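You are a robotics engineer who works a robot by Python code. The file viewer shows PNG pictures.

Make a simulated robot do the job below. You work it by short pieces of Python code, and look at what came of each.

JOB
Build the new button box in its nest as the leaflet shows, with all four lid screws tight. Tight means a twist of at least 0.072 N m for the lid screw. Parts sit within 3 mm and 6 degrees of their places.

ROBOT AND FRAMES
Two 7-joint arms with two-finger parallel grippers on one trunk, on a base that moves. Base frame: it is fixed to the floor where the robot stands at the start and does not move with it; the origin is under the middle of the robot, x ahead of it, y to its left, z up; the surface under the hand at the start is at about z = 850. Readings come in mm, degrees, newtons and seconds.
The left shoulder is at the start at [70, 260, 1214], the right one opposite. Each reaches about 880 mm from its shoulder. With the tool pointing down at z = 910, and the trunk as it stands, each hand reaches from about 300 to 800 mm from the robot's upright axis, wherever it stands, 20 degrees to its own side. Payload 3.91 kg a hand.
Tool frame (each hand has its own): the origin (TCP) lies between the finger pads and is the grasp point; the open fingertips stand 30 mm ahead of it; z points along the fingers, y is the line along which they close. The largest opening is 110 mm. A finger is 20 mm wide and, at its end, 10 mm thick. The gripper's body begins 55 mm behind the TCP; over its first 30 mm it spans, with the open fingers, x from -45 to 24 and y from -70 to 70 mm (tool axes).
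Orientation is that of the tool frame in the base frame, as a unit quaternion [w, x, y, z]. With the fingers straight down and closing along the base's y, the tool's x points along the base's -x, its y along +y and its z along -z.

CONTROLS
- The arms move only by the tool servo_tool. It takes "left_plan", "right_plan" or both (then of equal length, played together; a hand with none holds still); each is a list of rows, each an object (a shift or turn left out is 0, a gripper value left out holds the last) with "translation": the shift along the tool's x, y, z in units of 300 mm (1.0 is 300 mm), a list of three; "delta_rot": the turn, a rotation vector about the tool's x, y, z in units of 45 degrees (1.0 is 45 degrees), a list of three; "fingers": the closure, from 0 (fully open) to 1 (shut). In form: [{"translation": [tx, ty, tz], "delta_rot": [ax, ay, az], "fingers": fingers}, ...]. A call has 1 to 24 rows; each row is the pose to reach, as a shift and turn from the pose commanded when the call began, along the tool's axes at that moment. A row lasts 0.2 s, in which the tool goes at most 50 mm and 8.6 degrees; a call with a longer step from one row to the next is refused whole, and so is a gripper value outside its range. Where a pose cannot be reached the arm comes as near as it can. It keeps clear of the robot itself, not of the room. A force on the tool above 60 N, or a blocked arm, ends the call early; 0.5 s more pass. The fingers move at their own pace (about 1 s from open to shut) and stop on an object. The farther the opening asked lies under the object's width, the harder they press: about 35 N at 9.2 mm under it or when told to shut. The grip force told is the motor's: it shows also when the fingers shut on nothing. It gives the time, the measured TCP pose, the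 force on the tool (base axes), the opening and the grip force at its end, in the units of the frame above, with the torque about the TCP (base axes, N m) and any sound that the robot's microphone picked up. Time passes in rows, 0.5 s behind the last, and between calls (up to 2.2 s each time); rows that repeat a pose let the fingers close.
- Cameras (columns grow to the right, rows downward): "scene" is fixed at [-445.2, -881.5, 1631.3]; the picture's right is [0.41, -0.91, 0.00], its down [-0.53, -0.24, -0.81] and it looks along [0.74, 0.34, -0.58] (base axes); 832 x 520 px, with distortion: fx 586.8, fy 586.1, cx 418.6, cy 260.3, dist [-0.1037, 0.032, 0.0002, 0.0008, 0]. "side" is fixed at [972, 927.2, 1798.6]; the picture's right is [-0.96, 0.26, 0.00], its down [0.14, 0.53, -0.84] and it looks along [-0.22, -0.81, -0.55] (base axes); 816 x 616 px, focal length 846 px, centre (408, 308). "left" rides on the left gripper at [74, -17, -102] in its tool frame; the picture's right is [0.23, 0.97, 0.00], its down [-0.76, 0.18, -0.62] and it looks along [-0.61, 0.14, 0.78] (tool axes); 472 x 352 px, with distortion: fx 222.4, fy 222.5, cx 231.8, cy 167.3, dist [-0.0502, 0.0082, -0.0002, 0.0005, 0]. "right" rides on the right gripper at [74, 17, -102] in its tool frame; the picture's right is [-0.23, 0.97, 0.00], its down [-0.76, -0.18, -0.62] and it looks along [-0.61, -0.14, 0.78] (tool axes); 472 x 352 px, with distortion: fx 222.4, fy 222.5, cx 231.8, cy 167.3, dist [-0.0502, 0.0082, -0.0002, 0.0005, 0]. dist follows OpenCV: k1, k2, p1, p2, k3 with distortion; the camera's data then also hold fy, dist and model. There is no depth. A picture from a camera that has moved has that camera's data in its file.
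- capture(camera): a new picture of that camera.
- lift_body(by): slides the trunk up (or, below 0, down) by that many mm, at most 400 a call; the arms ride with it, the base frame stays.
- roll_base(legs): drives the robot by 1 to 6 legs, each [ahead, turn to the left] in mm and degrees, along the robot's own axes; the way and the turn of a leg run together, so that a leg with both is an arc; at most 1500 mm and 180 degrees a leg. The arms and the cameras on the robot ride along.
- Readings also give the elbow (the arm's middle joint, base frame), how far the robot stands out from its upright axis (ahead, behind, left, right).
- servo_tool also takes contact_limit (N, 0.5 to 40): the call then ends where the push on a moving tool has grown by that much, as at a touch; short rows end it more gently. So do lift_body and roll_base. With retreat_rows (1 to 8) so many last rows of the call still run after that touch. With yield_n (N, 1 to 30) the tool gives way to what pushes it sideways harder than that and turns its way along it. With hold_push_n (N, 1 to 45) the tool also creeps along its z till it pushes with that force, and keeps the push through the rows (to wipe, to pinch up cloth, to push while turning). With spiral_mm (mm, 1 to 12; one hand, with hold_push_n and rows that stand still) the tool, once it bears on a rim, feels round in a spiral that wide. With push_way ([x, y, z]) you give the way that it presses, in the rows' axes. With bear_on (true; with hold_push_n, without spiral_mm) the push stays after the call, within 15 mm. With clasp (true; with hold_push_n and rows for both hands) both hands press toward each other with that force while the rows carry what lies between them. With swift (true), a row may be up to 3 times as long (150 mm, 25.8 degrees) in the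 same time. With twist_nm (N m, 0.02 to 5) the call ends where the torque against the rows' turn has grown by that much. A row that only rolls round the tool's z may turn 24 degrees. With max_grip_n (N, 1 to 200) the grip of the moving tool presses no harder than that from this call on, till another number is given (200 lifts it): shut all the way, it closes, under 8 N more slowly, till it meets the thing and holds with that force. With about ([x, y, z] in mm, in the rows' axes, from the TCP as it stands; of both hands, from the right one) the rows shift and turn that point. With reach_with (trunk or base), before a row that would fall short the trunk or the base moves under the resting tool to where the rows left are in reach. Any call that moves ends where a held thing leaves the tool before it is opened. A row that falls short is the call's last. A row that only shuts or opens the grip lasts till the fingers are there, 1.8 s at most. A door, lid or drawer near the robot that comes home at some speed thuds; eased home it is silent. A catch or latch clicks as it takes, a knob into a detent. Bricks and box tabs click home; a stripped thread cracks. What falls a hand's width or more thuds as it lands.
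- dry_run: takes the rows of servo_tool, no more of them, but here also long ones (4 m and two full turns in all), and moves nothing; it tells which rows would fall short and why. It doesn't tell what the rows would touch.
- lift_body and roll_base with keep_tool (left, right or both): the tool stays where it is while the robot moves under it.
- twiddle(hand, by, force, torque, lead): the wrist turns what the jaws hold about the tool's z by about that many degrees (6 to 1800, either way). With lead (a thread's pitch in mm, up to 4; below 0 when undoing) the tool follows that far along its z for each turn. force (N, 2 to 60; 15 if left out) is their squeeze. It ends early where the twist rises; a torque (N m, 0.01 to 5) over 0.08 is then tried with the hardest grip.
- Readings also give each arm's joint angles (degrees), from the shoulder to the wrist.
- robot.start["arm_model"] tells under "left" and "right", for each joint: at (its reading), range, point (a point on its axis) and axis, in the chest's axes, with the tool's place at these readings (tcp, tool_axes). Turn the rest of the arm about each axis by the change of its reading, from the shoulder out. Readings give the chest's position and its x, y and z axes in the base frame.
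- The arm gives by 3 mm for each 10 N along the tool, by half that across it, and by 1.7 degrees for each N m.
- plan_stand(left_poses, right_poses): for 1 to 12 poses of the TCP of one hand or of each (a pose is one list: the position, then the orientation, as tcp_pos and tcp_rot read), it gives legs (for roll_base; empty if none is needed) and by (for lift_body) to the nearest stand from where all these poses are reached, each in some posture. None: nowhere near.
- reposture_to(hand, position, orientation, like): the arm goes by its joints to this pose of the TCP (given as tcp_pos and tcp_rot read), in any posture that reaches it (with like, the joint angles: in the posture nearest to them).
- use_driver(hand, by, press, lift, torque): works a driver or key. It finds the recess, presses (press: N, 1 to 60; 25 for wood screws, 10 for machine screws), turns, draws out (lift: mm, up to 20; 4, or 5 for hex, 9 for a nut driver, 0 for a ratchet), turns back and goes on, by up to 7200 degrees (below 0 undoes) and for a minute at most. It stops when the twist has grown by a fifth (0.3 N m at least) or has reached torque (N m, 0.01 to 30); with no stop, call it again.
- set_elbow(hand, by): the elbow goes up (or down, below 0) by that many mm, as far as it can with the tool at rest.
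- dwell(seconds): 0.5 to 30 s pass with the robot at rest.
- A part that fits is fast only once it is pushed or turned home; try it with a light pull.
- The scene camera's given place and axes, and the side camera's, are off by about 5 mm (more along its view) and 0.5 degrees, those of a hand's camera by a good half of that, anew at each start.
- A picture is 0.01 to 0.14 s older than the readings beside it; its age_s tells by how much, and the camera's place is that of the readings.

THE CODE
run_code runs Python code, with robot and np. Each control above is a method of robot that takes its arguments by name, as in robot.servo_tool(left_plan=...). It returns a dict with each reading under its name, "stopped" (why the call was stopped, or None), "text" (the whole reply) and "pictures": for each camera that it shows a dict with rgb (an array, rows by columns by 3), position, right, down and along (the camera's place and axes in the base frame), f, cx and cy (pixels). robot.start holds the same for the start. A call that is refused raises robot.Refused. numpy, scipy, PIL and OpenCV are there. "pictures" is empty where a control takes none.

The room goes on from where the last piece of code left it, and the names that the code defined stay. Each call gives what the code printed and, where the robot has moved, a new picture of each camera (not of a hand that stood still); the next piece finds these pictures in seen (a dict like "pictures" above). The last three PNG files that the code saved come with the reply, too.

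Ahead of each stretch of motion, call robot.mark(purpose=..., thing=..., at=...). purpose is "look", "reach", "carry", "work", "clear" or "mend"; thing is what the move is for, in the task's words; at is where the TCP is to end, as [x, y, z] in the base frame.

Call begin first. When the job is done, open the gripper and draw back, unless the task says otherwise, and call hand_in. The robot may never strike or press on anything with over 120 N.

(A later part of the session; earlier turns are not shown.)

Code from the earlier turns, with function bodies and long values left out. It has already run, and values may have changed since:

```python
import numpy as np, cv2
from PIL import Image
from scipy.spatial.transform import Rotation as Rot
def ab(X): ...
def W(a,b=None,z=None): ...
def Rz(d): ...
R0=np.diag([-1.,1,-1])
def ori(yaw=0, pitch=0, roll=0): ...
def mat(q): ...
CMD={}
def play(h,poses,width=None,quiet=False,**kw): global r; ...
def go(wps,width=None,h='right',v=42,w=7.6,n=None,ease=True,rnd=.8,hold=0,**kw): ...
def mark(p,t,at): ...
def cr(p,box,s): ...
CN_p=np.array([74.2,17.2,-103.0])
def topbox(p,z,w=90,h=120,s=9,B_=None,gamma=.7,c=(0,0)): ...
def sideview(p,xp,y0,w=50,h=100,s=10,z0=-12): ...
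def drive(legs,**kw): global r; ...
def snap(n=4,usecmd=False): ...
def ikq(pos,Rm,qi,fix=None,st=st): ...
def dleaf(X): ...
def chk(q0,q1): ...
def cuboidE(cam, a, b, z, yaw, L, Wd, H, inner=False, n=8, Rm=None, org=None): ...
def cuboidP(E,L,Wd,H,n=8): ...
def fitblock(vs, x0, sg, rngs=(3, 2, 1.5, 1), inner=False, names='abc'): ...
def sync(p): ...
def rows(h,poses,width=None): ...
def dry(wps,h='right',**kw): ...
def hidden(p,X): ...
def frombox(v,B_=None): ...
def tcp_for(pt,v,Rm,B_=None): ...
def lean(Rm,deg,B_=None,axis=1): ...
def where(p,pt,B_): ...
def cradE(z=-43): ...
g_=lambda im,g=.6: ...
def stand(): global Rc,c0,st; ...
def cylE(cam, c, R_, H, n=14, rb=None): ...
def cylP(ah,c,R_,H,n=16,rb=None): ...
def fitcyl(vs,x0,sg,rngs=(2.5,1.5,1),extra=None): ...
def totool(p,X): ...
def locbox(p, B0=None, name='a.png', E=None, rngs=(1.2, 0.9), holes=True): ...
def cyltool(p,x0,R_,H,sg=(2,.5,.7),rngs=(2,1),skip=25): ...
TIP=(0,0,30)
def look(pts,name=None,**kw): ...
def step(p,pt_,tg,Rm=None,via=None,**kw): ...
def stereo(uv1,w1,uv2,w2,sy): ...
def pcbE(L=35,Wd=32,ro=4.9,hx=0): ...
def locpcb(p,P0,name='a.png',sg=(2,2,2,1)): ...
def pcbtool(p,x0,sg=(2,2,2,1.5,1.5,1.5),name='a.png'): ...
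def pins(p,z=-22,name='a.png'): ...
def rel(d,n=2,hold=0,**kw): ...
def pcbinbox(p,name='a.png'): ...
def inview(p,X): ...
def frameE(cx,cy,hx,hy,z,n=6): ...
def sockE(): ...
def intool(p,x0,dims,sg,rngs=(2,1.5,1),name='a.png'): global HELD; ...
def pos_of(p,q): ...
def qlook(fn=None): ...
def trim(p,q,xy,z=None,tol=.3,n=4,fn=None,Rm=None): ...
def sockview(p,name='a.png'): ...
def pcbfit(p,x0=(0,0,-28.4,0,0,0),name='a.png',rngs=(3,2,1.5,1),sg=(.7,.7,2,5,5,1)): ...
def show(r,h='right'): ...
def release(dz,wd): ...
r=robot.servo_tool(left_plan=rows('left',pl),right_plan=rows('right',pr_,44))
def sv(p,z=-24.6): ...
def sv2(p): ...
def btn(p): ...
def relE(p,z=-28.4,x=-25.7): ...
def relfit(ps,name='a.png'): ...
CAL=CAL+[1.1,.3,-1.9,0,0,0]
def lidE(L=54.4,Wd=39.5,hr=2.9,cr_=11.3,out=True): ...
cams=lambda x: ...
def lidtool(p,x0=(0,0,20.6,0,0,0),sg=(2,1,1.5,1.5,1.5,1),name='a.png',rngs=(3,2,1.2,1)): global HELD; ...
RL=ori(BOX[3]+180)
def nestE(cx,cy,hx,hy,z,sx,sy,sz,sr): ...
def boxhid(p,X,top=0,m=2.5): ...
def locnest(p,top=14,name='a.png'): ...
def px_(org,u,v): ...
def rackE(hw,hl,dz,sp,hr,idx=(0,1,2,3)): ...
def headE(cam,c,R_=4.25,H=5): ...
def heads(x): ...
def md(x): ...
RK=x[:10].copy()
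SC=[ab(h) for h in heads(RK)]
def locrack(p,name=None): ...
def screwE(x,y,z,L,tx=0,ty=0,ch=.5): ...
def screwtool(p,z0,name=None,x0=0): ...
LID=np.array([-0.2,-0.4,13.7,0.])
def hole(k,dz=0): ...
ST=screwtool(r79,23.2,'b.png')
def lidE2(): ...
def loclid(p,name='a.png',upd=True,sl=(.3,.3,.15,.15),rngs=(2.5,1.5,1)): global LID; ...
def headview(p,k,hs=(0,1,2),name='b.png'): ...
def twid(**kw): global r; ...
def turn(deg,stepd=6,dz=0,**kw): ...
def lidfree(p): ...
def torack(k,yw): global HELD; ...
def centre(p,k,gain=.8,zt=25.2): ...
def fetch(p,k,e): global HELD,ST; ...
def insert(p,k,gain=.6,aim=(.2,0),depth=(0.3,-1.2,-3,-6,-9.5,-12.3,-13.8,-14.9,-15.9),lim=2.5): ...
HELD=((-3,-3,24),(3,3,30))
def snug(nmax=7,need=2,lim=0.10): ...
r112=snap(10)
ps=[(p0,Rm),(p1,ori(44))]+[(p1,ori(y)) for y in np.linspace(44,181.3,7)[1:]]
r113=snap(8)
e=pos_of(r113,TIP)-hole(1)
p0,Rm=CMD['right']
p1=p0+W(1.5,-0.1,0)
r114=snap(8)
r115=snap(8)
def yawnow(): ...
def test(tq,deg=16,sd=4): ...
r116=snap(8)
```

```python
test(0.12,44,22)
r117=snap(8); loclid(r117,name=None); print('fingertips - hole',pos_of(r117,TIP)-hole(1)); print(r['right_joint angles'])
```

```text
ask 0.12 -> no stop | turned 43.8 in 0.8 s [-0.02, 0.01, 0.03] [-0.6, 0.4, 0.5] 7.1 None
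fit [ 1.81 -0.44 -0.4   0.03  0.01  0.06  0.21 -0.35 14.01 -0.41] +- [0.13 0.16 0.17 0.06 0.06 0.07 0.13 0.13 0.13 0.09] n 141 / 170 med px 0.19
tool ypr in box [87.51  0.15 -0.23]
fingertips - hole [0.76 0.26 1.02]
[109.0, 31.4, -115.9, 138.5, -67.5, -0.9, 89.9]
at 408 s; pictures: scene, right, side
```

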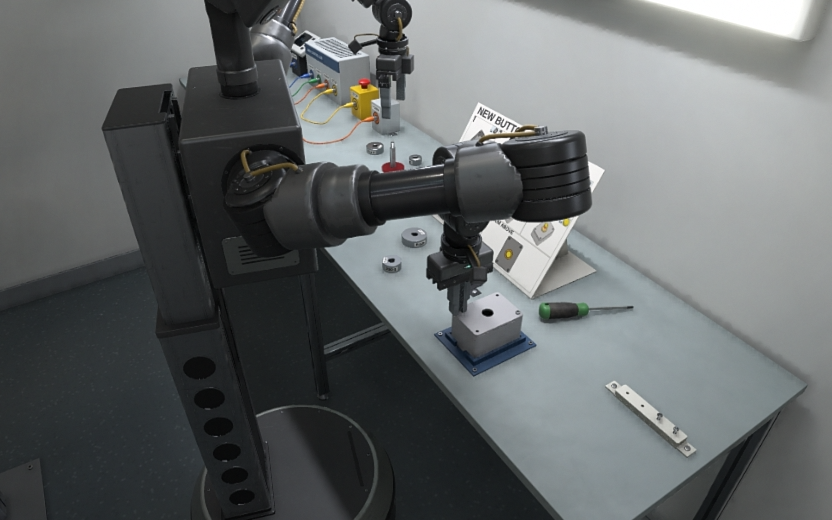

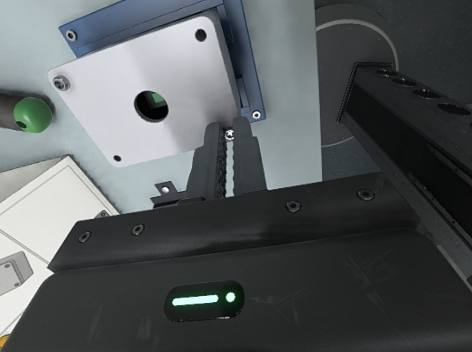

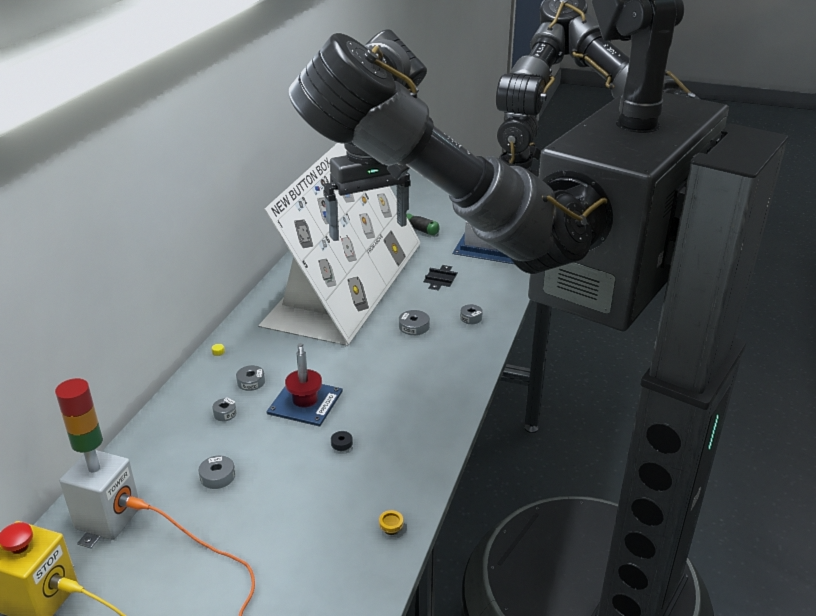

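```python
def flick(angs,tq=None):
    y0=yawnow(); t0=r['t']; p0,Rm=CMD['right']
    play('right',[(p0,Rm@Rz(a)) for a in angs],quiet=True,**({'twist_nm':tq} if tq else {}))
    print('ask',tq,'->',(r['stopped'] or 'no stop')[:60],'| turned %.1f in %.1f s'%((y0-yawnow()+180)%360-180,r['t']-t0),r['right_torque'],r['right_contact_force'],r['right_gripper_width'],r.get('heard'),'q7',r['right_joint angles'][6])
    return bool(r['stopped'])
flick([18,36,54,72,72],0.105)
r118=snap(8); loclid(r118,name=None); print('fingertips - hole',pos_of(r118,TIP)-hole(1))
```

```text
ask 0.105 -> stopped in row 3 (right hand): the torque grew by the amount | turned 16.5 in 0.9 s [0.11, 0.02, 0.02] [-1.0, 0.4, 1.1] 7.4 None q7 106.6
fit [ 1.86 -0.18 -0.01  0.01 -0.04 -0.27  0.68 -0.12 14.02  0.26] +- [0.13 0.15 0.19 0.06 0.05 0.07 0.13 0.12 0.13 0.09] n 148 / 169 med px 0.19
tool ypr in box [70.6   0.1  -0.11]
fingertips - hole [0.28 0.01 0.99]
at 409 s; pictures: scene, right, side
```

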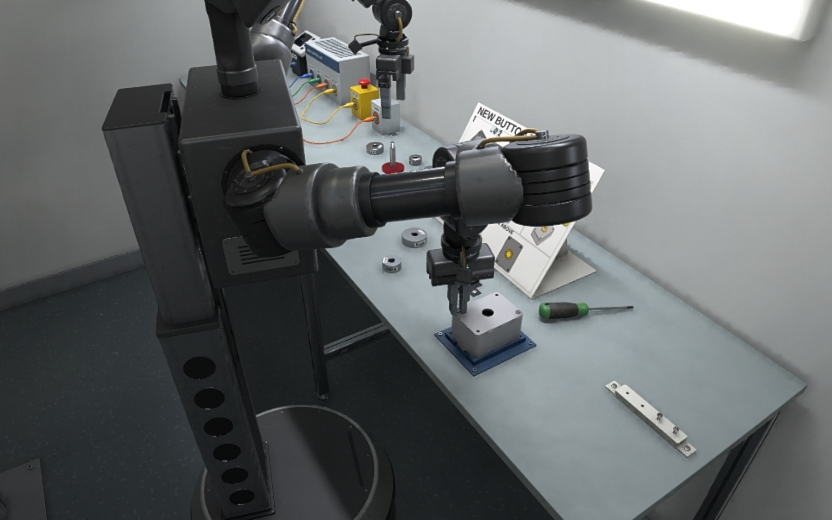

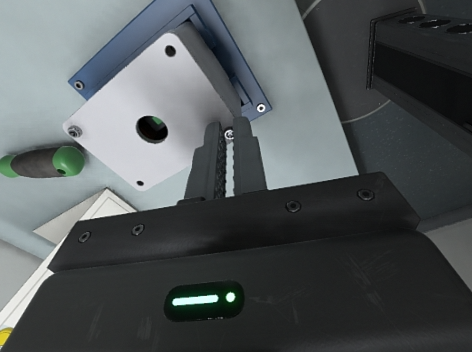

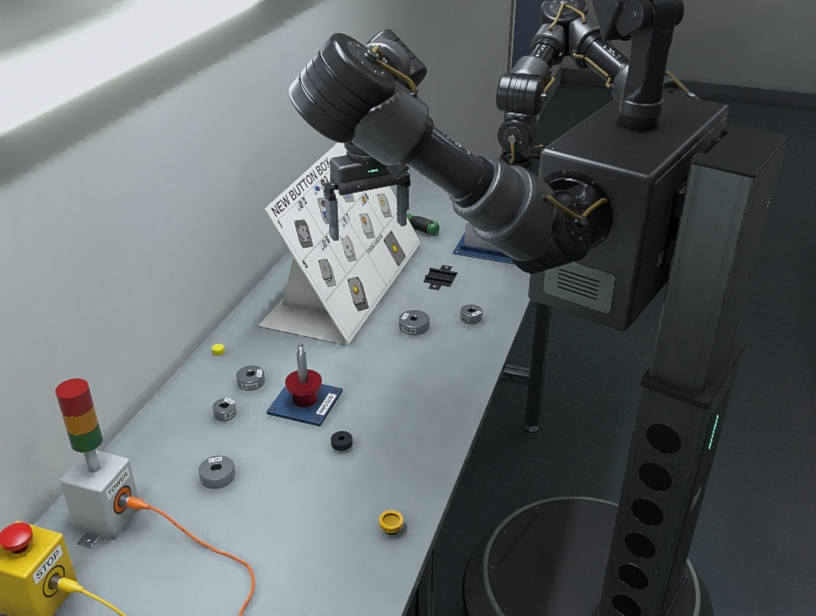

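```python
flick([18,38,52,56])
r119=snap(8); loclid(r119,name=None); print('fingertips - hole',pos_of(r119,TIP)-hole(1))
sync(r119)
def torack(k,yw):
    global HELD
    p0,Rm=CMD['right']; a0=ab(p0); y0=(yawnow()+90)%360-90
    mark('clear','lid screw %d'%k,a0+[0,0,22]); HELD=None
    if r['right_gripper_width']<12: play('right',[(p0,Rm)]*2,20,quiet=True)
    mark('reach','lid screw %d'%(k+1),SC[k]+[0,0,25.5])
    wps=[(a0+[0,0,24],ori(y0+6)),(SC[k]+[-18,55,84],ori(y0+(yw-y0)*.82)),(SC[k]+[1,0,56],ori(yw-4)),(SC[k]+[1,0,29],ori(yw))]
    assert dry(wps)
    go(wps,width=20,v=38,w=8.3,rnd=.55)
    p=snap(8); locrack(p,'a.png'); print('head top in tool',totool(p,heads(RK)[k])); return p
r120=torack(2,115)
```

```text
ask None -> no stop | turned 56.2 in 1.5 s [0.05, -0.01, 0.07] [-0.1, 0.7, 0.3] 7.6 None q7 162.7
fit [ 1.64  0.4   0.08  0.01  0.01  0.06  0.44 -0.08 13.97  0.04] +- [0.15 0.14 0.27 0.06 0.06 0.08 0.16 0.16 0.14 0.12] n 95 / 95 med px 0.19
tool ypr in box [14.77  0.02  0.1 ]
fingertips - hole [-0.09  0.32  0.93]
every row is in reach
t 414.8 stop None | ab [ 799.15 -652.78  904.9 ] ypr [115.27  -0.21  -0.42] F [-0.18  0.61  0.5 ] T [-0.03  0.05 -0.02] w 19.7 g 0.1
   read-cmd [-0.71 -1.14  0.3 ] q [96.8, 34.8, -130.5, 46.0, -65.4, 28.7, -24.1]
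    right joints allow a turn about the tool's z of : [210.0, -160.0]
fit [-0.86 -0.45 -0.33  0.    0.   -0.  ] +- [0.12 0.16 0.59 0.06 0.06 0.12] n 22 / 22 med px 0.19
a.png origin [199  35] scale 6
head top in tool [-0.97 -0.06 29.36]
at 415 s; pictures: scene, right, side, a.png
```

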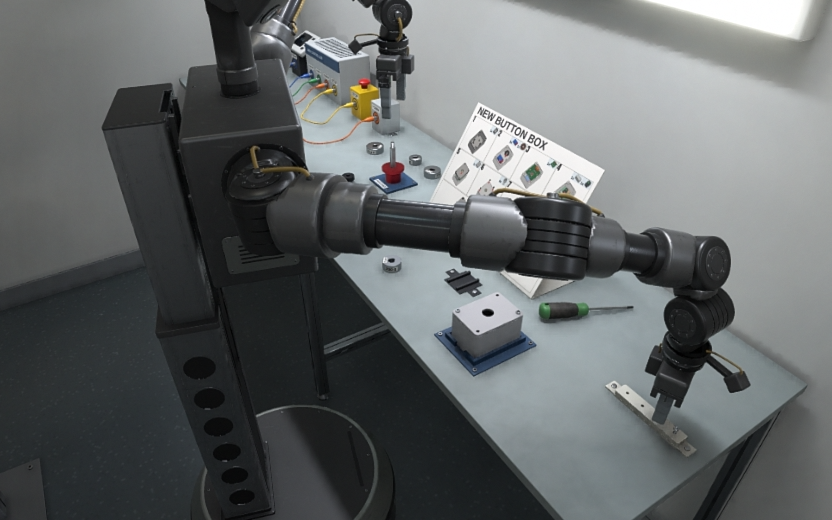

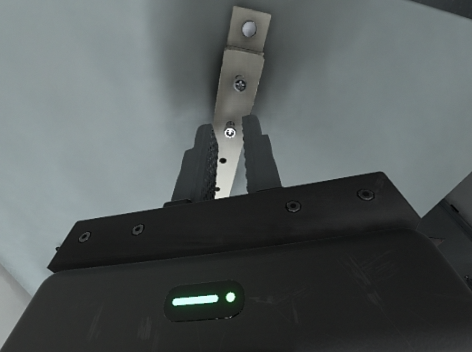

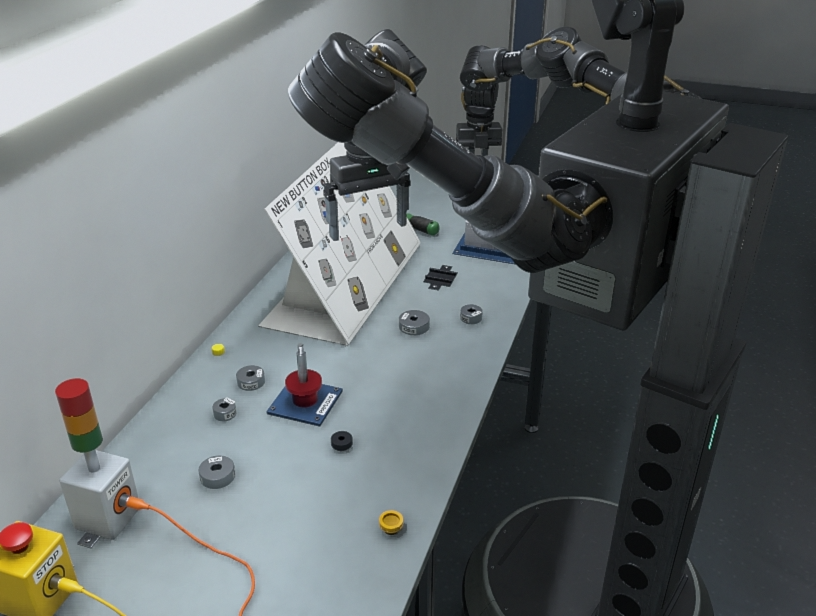

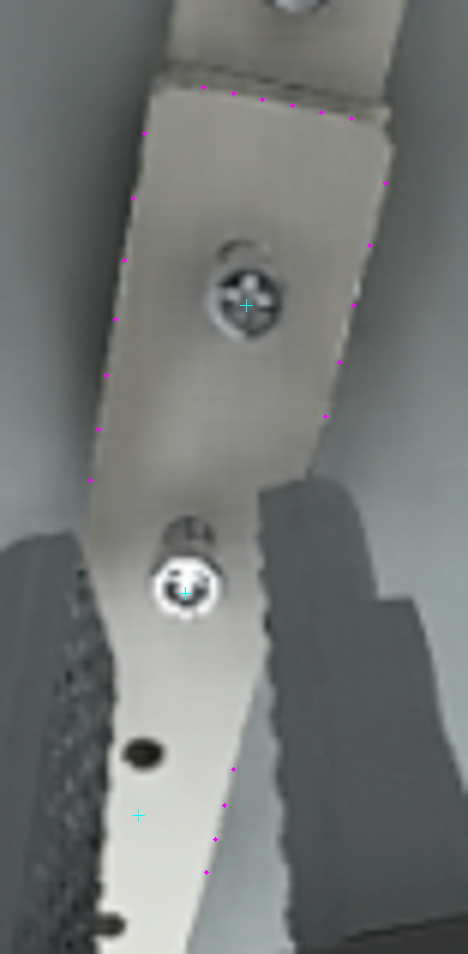

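```python
r121,e=centre(r120,2,gain=.3,zt=24.6)
if np.abs(e[:2]-[-.4,0]).max()<1.2 and 23.4<e[2]<25.8: r122=fetch(r121,2,e)
```

```text
fit [-0.42 -0.79 -0.22 -0.    0.   -0.05] +- [0.11 0.16 0.57 0.06 0.06 0.11] n 23 / 23 med px 0.10
a.png origin [196  36] scale 6
head top in tool [-0.6  -1.66 24.85]
at 416 s; pictures: scene, right, side, a.png
```

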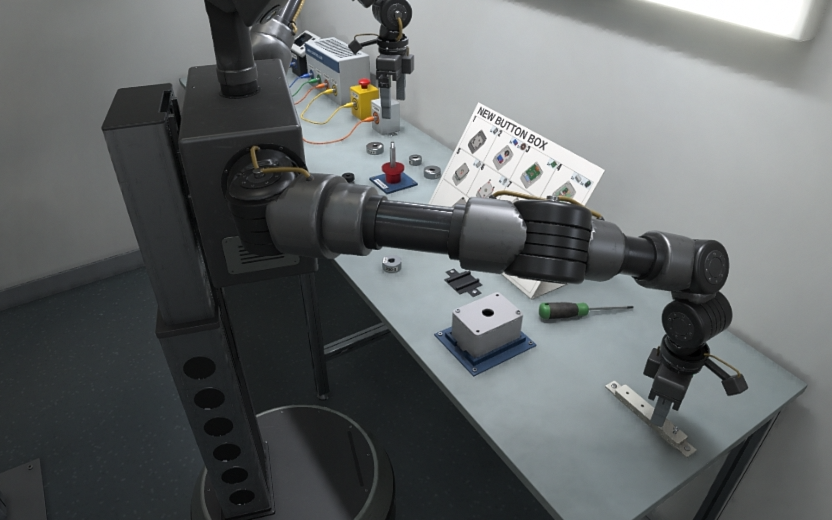

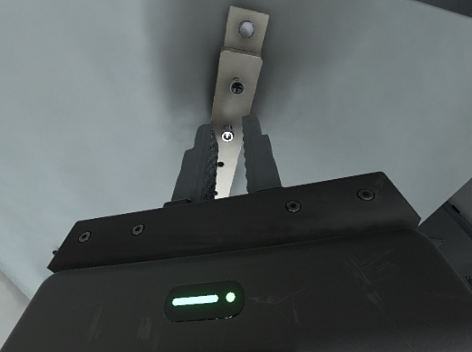

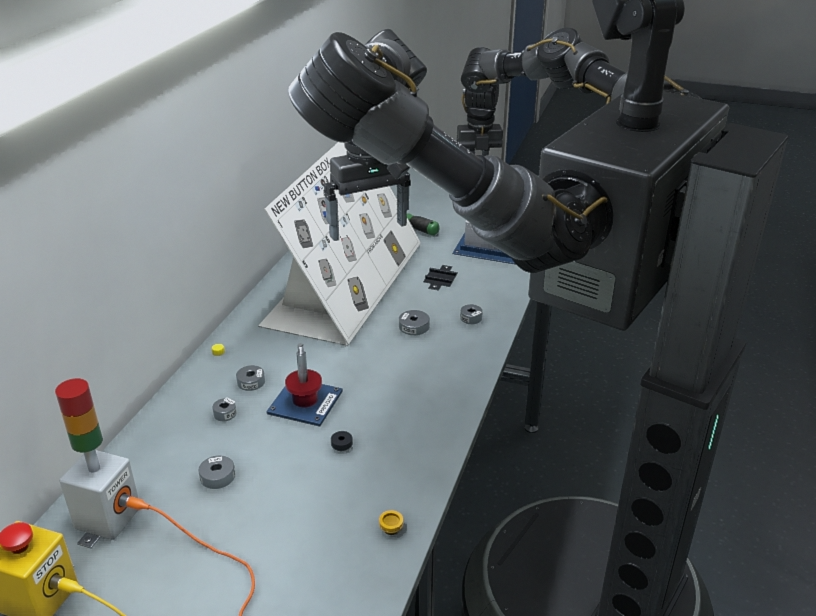

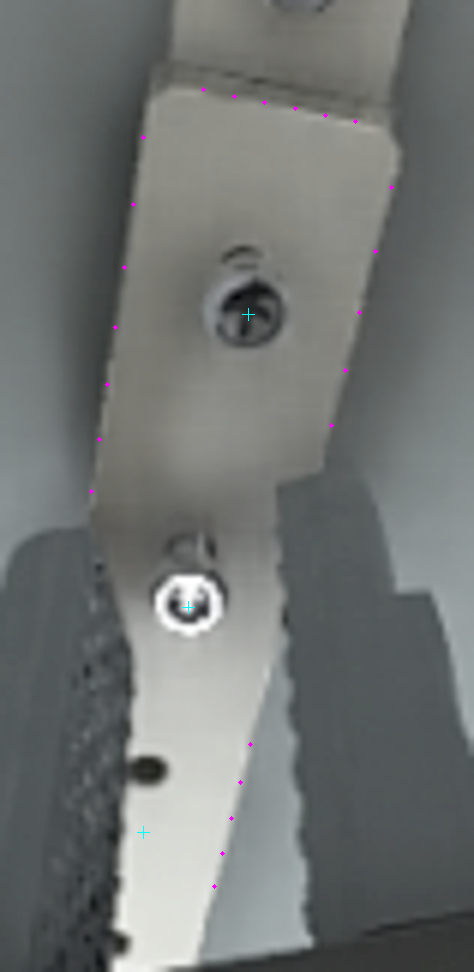

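```python
def fetch(p,k,e):
    global ST,HELD
    sync(p); p0,Rm=CMD['right']; p1=p0+Rm[:,1]*(e[1]*.45 if abs(e[1])>.9 else 0)
    play('right',[(p1,Rm)]*3,0,max_grip_n=30); assert 7<r['right_gripper_width']<9
    q=snap(6); locrack(q); e=totool(q,heads(RK)[k]); print('head top in tool',e); sync(q); a0=ab(q['pose'][0])
    ST=np.array([e[0],-.3,e[2]+21.7]); tg=tcp_for(ST,hole(k,7)+[-1,0.3,0],RL)
    mark('carry','lid screw %d'%(k+1),tcp_for(ST,hole(k,-14.8),RL))
    rel((0,0,13),n=3,contact_limit=8,quiet=True); assert not r['stopped']
    y0=yawnow()
    u=(tg-a0)*[1,1,0]; u/=np.linalg.norm(u)
    wps=[(np.r_[(a0+u*45)[:2],965],ori(y0+(181.3-y0)*.2)),(tg-u*110+[0,0,16],ori(y0+(181.3-y0)*.7)),(tg-u*14+[0,0,16],RL),(tg,None)]
    assert dry(wps); go(wps,v=38,w=8.3)
    p=snap(10); ST=screwtool(p,e[2]+.7,'b.png',e[0]+.2); HELD=((ST[0]-1.5,-1.8,23),(ST[0]+1.5,1.2,ST[2]-1.2))
    loclid(p,sl=(.6,.6,.15,.3)); print('tip - hole',pos_of(p,ST)-hole(k)); return p
LID[2]=13.75
r122=fetch(r121,2,e)
```

```text
t 416.9 stop None | ab [ 799.19 -651.28  901.4 ] ypr [115.18  -0.22  -0.26] F [ 0.12 -0.52  0.  ] T [-0.03 -0.01  0.  ] w 7.9 g 27.9
   read-cmd [1.09 1.26 0.95] q [96.3, 35.0, -130.1, 46.2, -65.0, 28.2, -23.7]
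    left_mean force : [0.34, 0.3, 0.24]
    right_mean force : [-0.27, 0.04, -0.5]
    right joints allow a turn about the tool's z of : [210.0, -160.0]
fit [ 0.01 -0.82 -0.41  0.   -0.   -0.03] +- [0.15 0.16 0.6  0.06 0.06 0.14] n 18 / 19 med px 0.20
head top in tool [-0.41 -0.2  25.7 ]
every row is in reach
t 420.7 stop None | ab [ 718.51 -302.61  976.1 ] ypr [-178.72    0.33    0.1 ] F [ 0.25 -1.05  0.9 ] T [-0.01 -0.01  0.  ] w 7.9 g 27.6
   read-cmd [ 1.66  3.04 -0.67] q [109.7, 26.7, -113.3, 117.7, -69.6, 9.3, -16.9]
    right joints allow a turn about the tool's z of : [190.0, -160.0]
fit [ 0.1  -0.33 26.47 -1.74  0.26] +- [0.3  0.15 0.47 0.61 0.55] n 27 / 31 med px 0.21
screw tip in tool [-0.54 -0.23 47.47]
fit [-0.07 -0.59 -0.52 -0.    0.01  0.01  0.54 -0.51 13.74 -0.06] +- [0.16 0.17 0.29 0.06 0.06 0.09 0.19 0.18 0.14 0.22] n 99 / 100 med px 0.11
a.png origin [183  24] scale 6
tool ypr in box [179.97   0.3    0.07]
tip - hole [0.34 2.79 6.46]
at 421 s; pictures: scene, right, side, b.png, a.png
```

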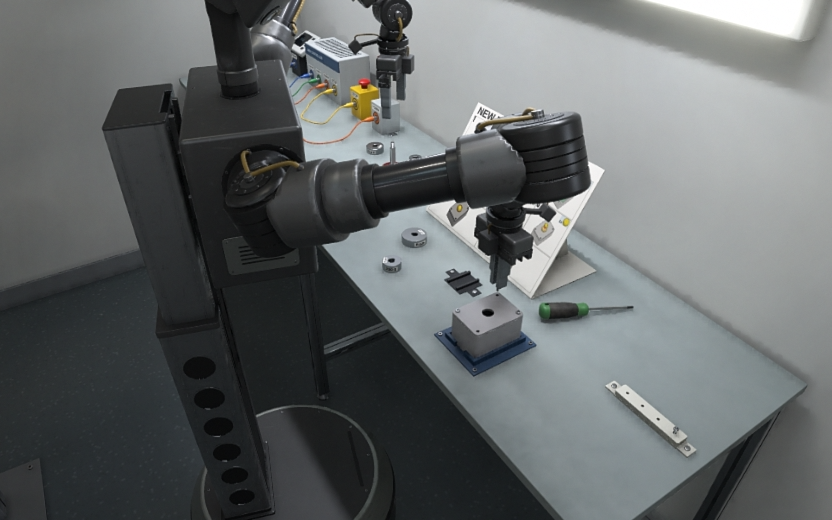

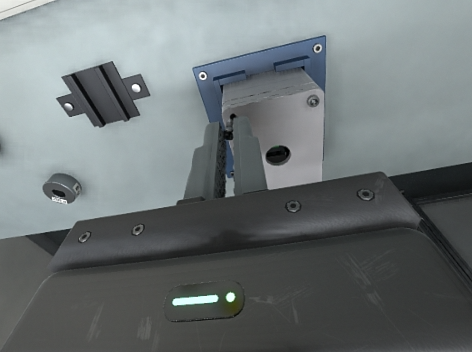

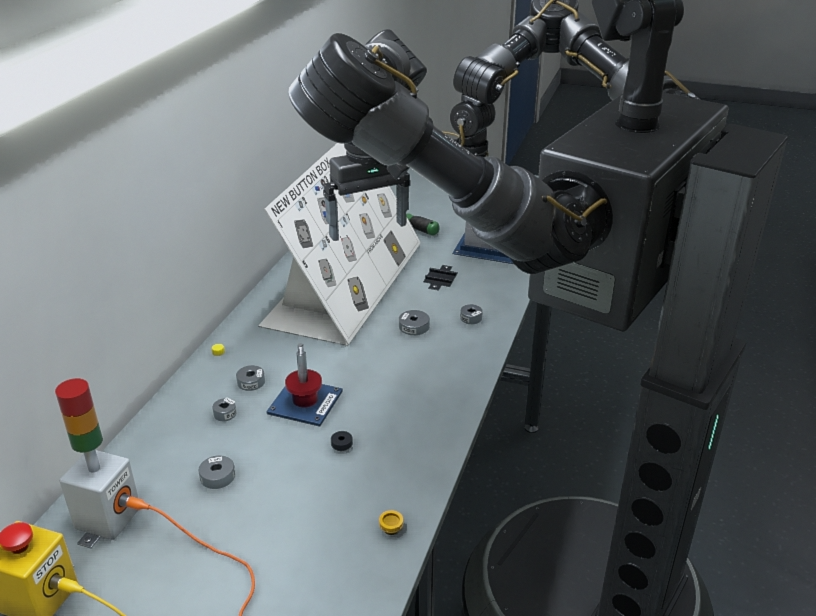

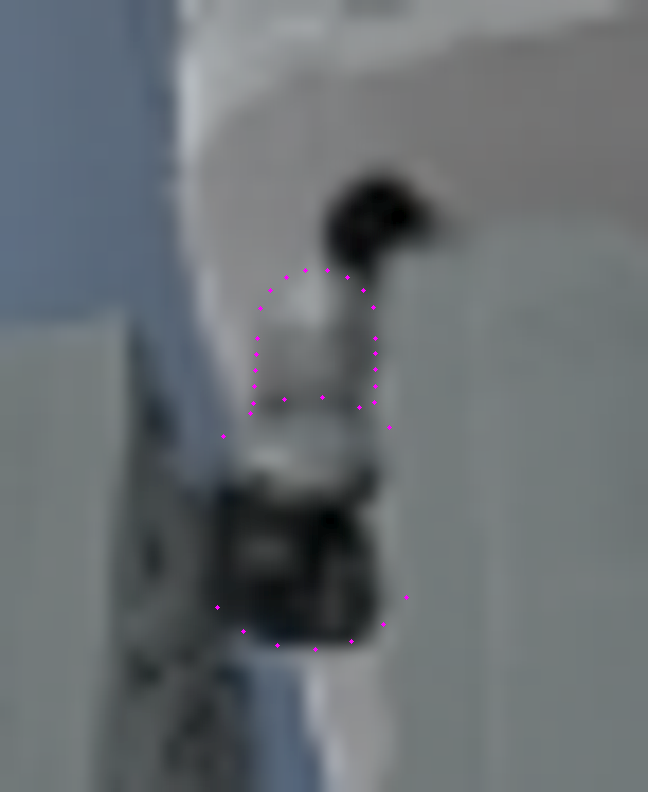

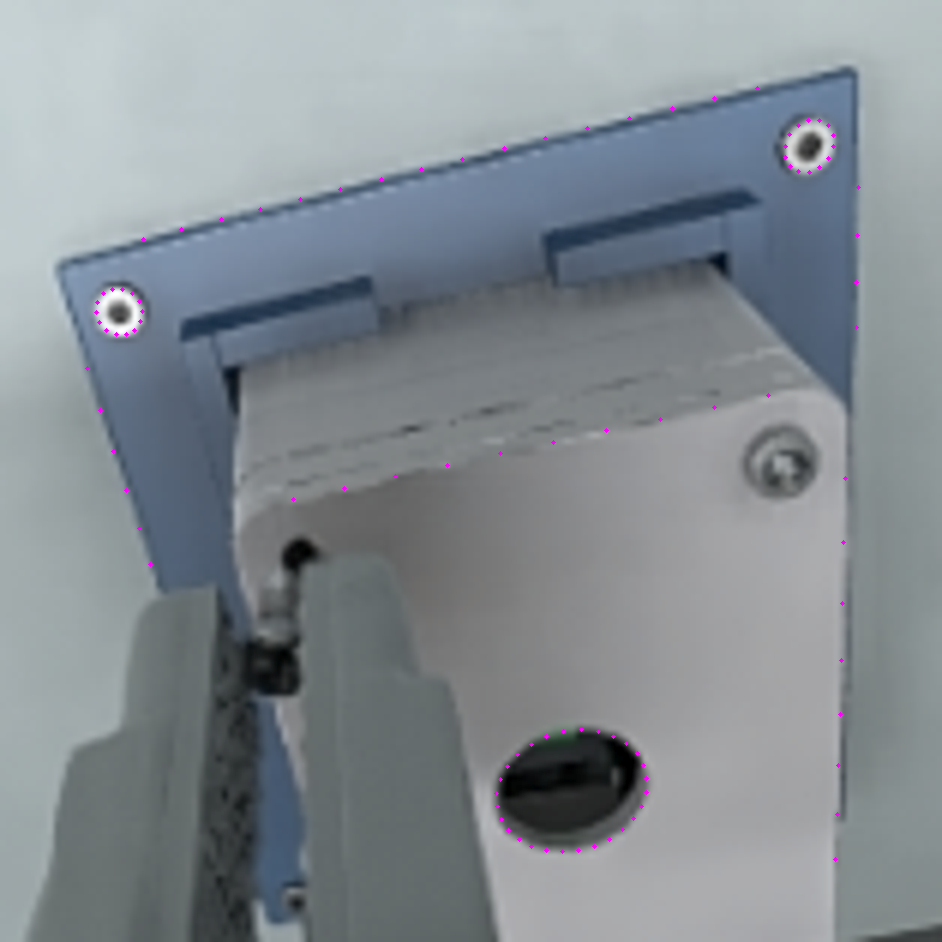

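```python
def approach(p,k,gain=.75):
    e=pos_of(p,ST)-hole(k); step(p,ST,hole(k,2.6)+np.r_[e[:2]*(1-gain),0],n=2,ease=False,quiet=True)
    q=snap(10); loclid(q,name=None); e=pos_of(q,ST)-hole(k); print('tip - hole',e); return q,e
r123,e=approach(r122,2)
if np.abs(e[:2]).max()<1.4:
    r124=insert(r123,2,gain=.5 if np.abs(e[:2]).max()>.45 else 0,depth=(-0.5,-2,-5,-9,-12.3,-13.8,-14.9,-15.7))
```

```text
fit [-0.76 -0.14 -0.26  0.    0.02 -0.01  0.53 -0.59 13.72 -0.1 ] +- [0.16 0.16 0.28 0.06 0.06 0.08 0.16 0.16 0.14 0.14] n 100 / 100 med px 0.10
tool ypr in box [179.91   0.28  -0.01]
tip - hole [-0.27  0.8   2.76]
t 423.6 stop stopped in row 7 (right hand): the force on the tool changed by as much as was asked; the commanded pose now lies on the row's line, as far along as the tool got | ab [ 719.72 -307.13  968.5 ] ypr [-178.72    0.25   -0.04] F [0.58 0.04 0.8 ] T [-0.03  0.02  0.01] w 7.9 g 27.7
   read-cmd [0. 0. 0.] q [108.6, 27.3, -113.8, 117.3, -69.4, 8.2, -17.8]
    right joints allow a turn about the tool's z of : [190.0, -150.0]
    stopped in row 7 (right hand) : the force on the tool changed by as much as was asked; the commanded pose now lies on the row's line, as far along as the tool got
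fit [-0.51 -0.25 -0.3  -0.    0.01 -0.03  0.53 -0.7  13.71 -0.14] +- [0.15 0.16 0.27 0.06 0.06 0.08 0.16 0.16 0.14 0.14] n 94 / 94 med px 0.10
tool ypr in box [179.91   0.29  -0.01]
tip - hole [ 0.24 -1.66 -1.6 ] fingertips - hole [ 0.86 -1.9  15.86]
at 424 s; pictures: scene, right, side, b.png
```

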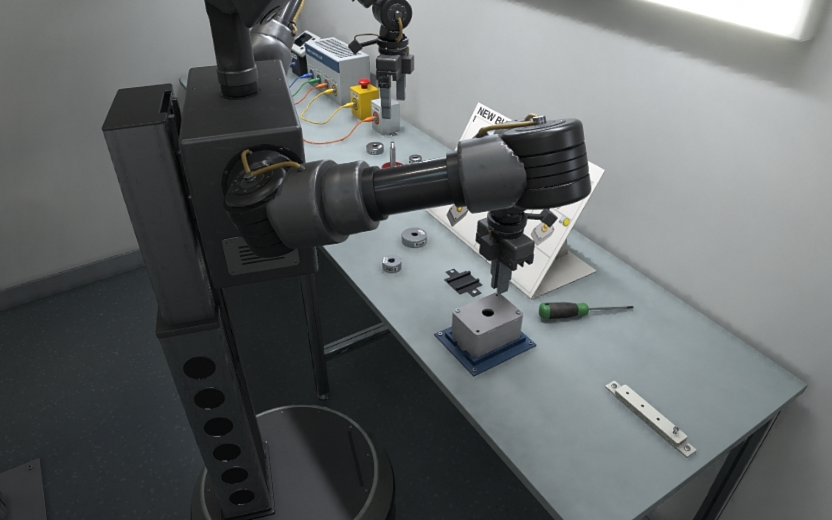

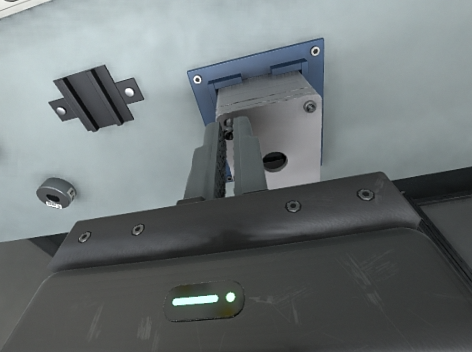

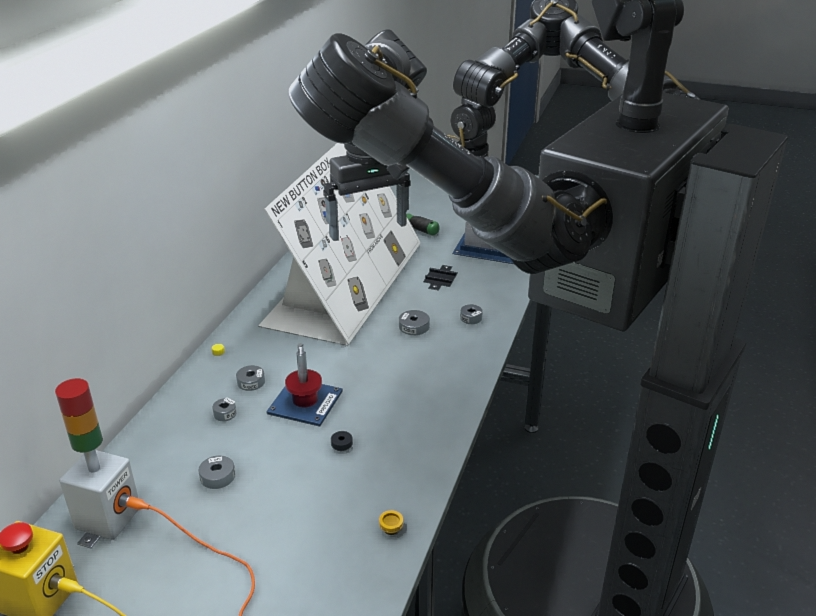

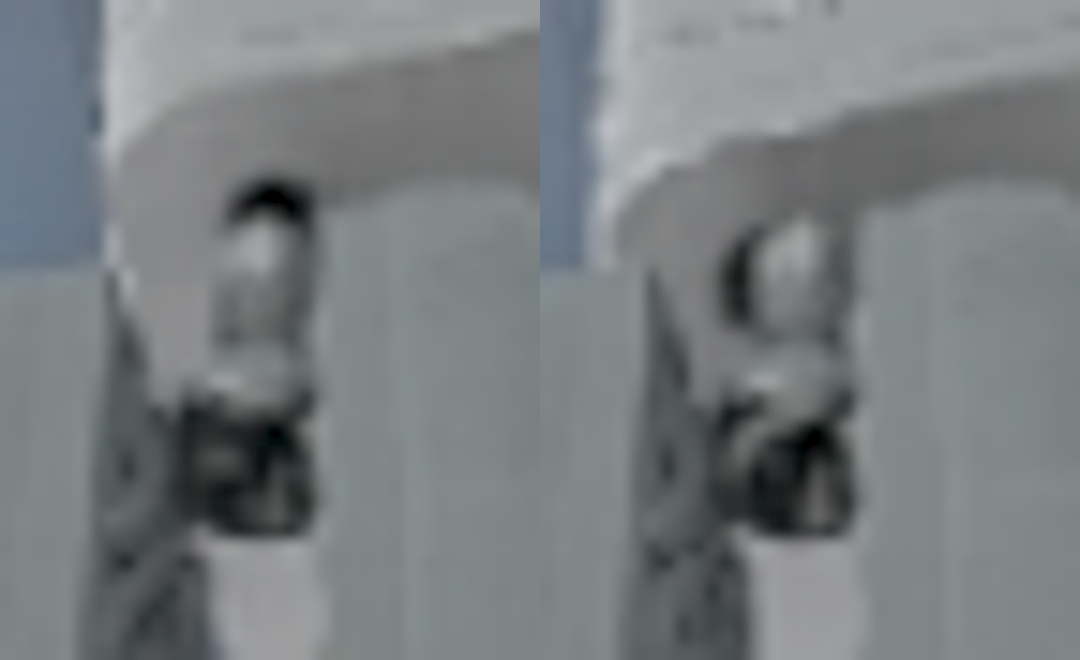

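```python
def short(t): 
    o=CN_p+CAL[:3]; return o+(t-o)*(t[2]-1.4-o[2])/(t[2]-o[2])
ST=short(ST); e=pos_of(r124,ST)-hole(2); print(ST,e)
step(r124,ST,hole(2,e[2]+.3)+np.r_[e[:2]*.4,0],n=2,ease=False,quiet=True)
r125=snap(10); loclid(r125,name=None); e=pos_of(r125,ST)-hole(2); print('tip - hole',e)
def sink(p,k,sh=(0,0),depth=(-0.6,-1.8,-4.5,-8,-11,-12.4,-13.4,-14.2)):
    sync(p); Rm=p['pose'][1]; e=pos_of(p,ST)-hole(k); o=np.r_[e[:2]+sh,0]
    play('right',[(W(tcp_for(ST,hole(k,z)+o,Rm)),Rm) for z in depth],contact_limit=2.5)
    q=snap(10); loclid(q,name=None); print('tip - hole',pos_of(q,ST)-hole(k),'fingertips - hole',pos_of(q,TIP)-hole(k))
    Image.fromarray(np.hstack([g_(cr(u,(212,104,248,148),15),.6) for u in (p,q)])).save('b.png'); return q
if np.hypot(*e[:2])<.9: r126=sink(r125,2)
```

```text
[ 0.15 -0.06 46.07] [ 0.93 -1.84 -0.21]
fit [ 0.3   0.29 -0.11  0.01  0.02 -0.02  0.47 -0.63 13.7  -0.17] +- [0.15 0.16 0.27 0.06 0.06 0.08 0.16 0.16 0.14 0.14] n 95 / 95 med px 0.10
tool ypr in box [179.92   0.25  -0.03]
tip - hole [ 0.96 -0.22  0.55]
at 424 s; pictures: scene, side
```

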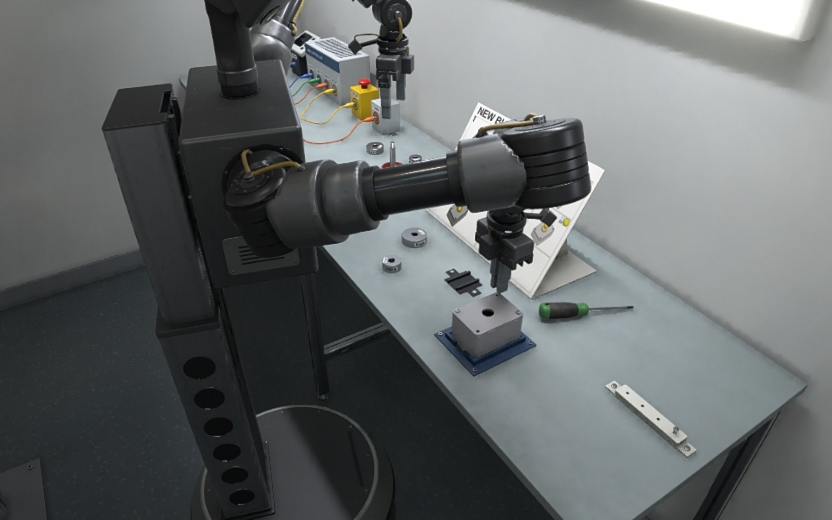

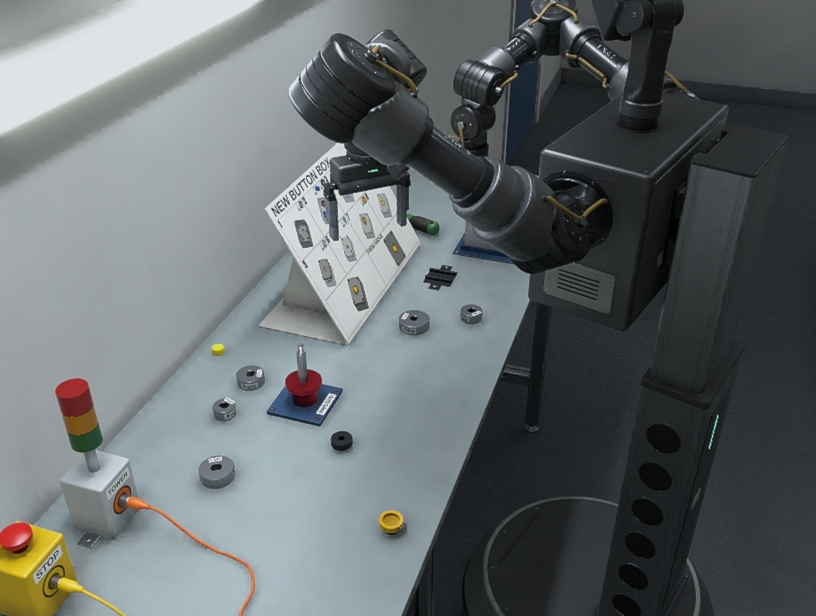

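```python
r126=sink(r125,2,sh=(-.55,.15),depth=(0.3,-0.6,-1.8,-4.5,-8,-11,-12.4,-13.4,-14.2))
```

```text
t 426.3 stop stopped in row 7 (right hand): the force on the tool changed by as much as was asked; the commanded pose now lies on the row's line, as far along as the tool got | ab [ 718.44 -306.69  956.1 ] ypr [-178.72    0.36   -0.01] F [-2.32  1.92 -1.5 ] T [0.05 0.03 0.01] w 7.9 g 28.3
   read-cmd [0. 0. 0.] q [107.2, 27.2, -114.0, 116.9, -69.0, 7.0, -18.1]
    right joints allow a turn about the tool's z of : [190.0, -150.0]
    stopped in row 7 (right hand) : the force on the tool changed by as much as was asked; the commanded pose now lies on the row's line, as far along as the tool got
fit [-0.36 -0.13  0.06 -0.01  0.02 -0.02  0.34 -0.79 13.7  -0.16] +- [0.15 0.15 0.27 0.06 0.06 0.08 0.17 0.16 0.14 0.14] n 86 / 86 med px 0.10
tool ypr in box [179.96   0.39  -0.04]
tip - hole [  0.42  -0.48 -11.11] fingertips - hole [ 0.38 -0.55  4.96]
at 426 s; pictures: scene, right, side, b.png
```

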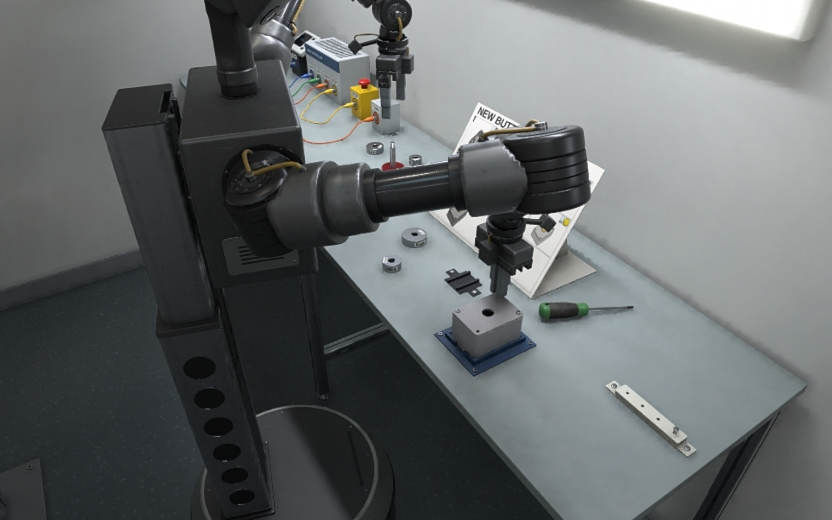

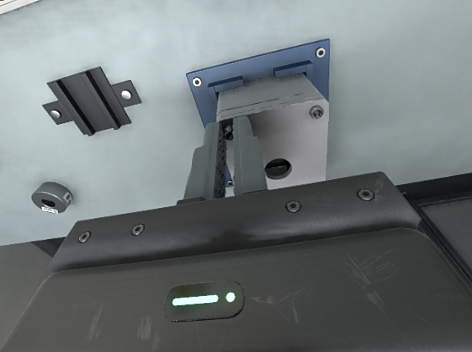

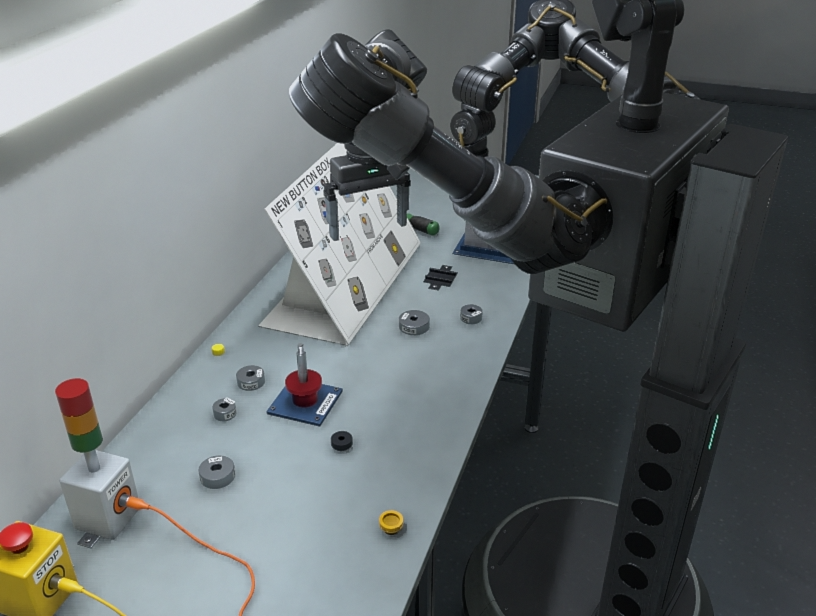

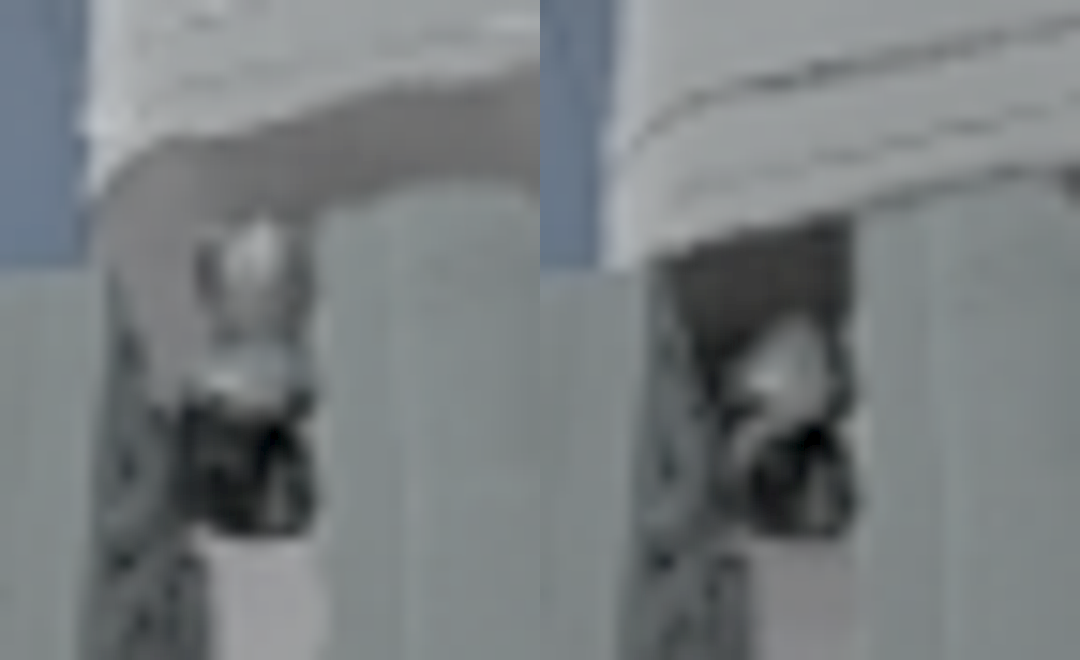

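```python
r127=sink(r126,2,sh=(-.5,.6),depth=(-11.5,-12.5,-13.5,-14.3))
```

```text
t 427.6 stop None | ab [ 718.13 -306.78  954.6 ] ypr [-178.72    0.36   -0.01] F [0.76 0.66 0.8 ] T [0.   0.   0.02] w 7.9 g 28.1
   read-cmd [ 0.57 -0.3   0.52] q [106.8, 27.1, -114.1, 117.1, -69.0, 6.4, -17.8]
    right joints allow a turn about the tool's z of : [190.0, -150.0]
fit [ 0.03  0.22 -0.47  0.   -0.   -0.04  0.54 -0.74 13.68 -0.17] +- [0.14 0.14 0.26 0.06 0.06 0.08 0.16 0.16 0.14 0.14] n 86 / 86 med px 0.11
tool ypr in box [179.94   0.31  -0.05]
tip - hole [ -0.04   0.26 -13.5 ] fingertips - hole [-0.1   0.19  2.56]
at 428 s; pictures: scene, side, b.png
```

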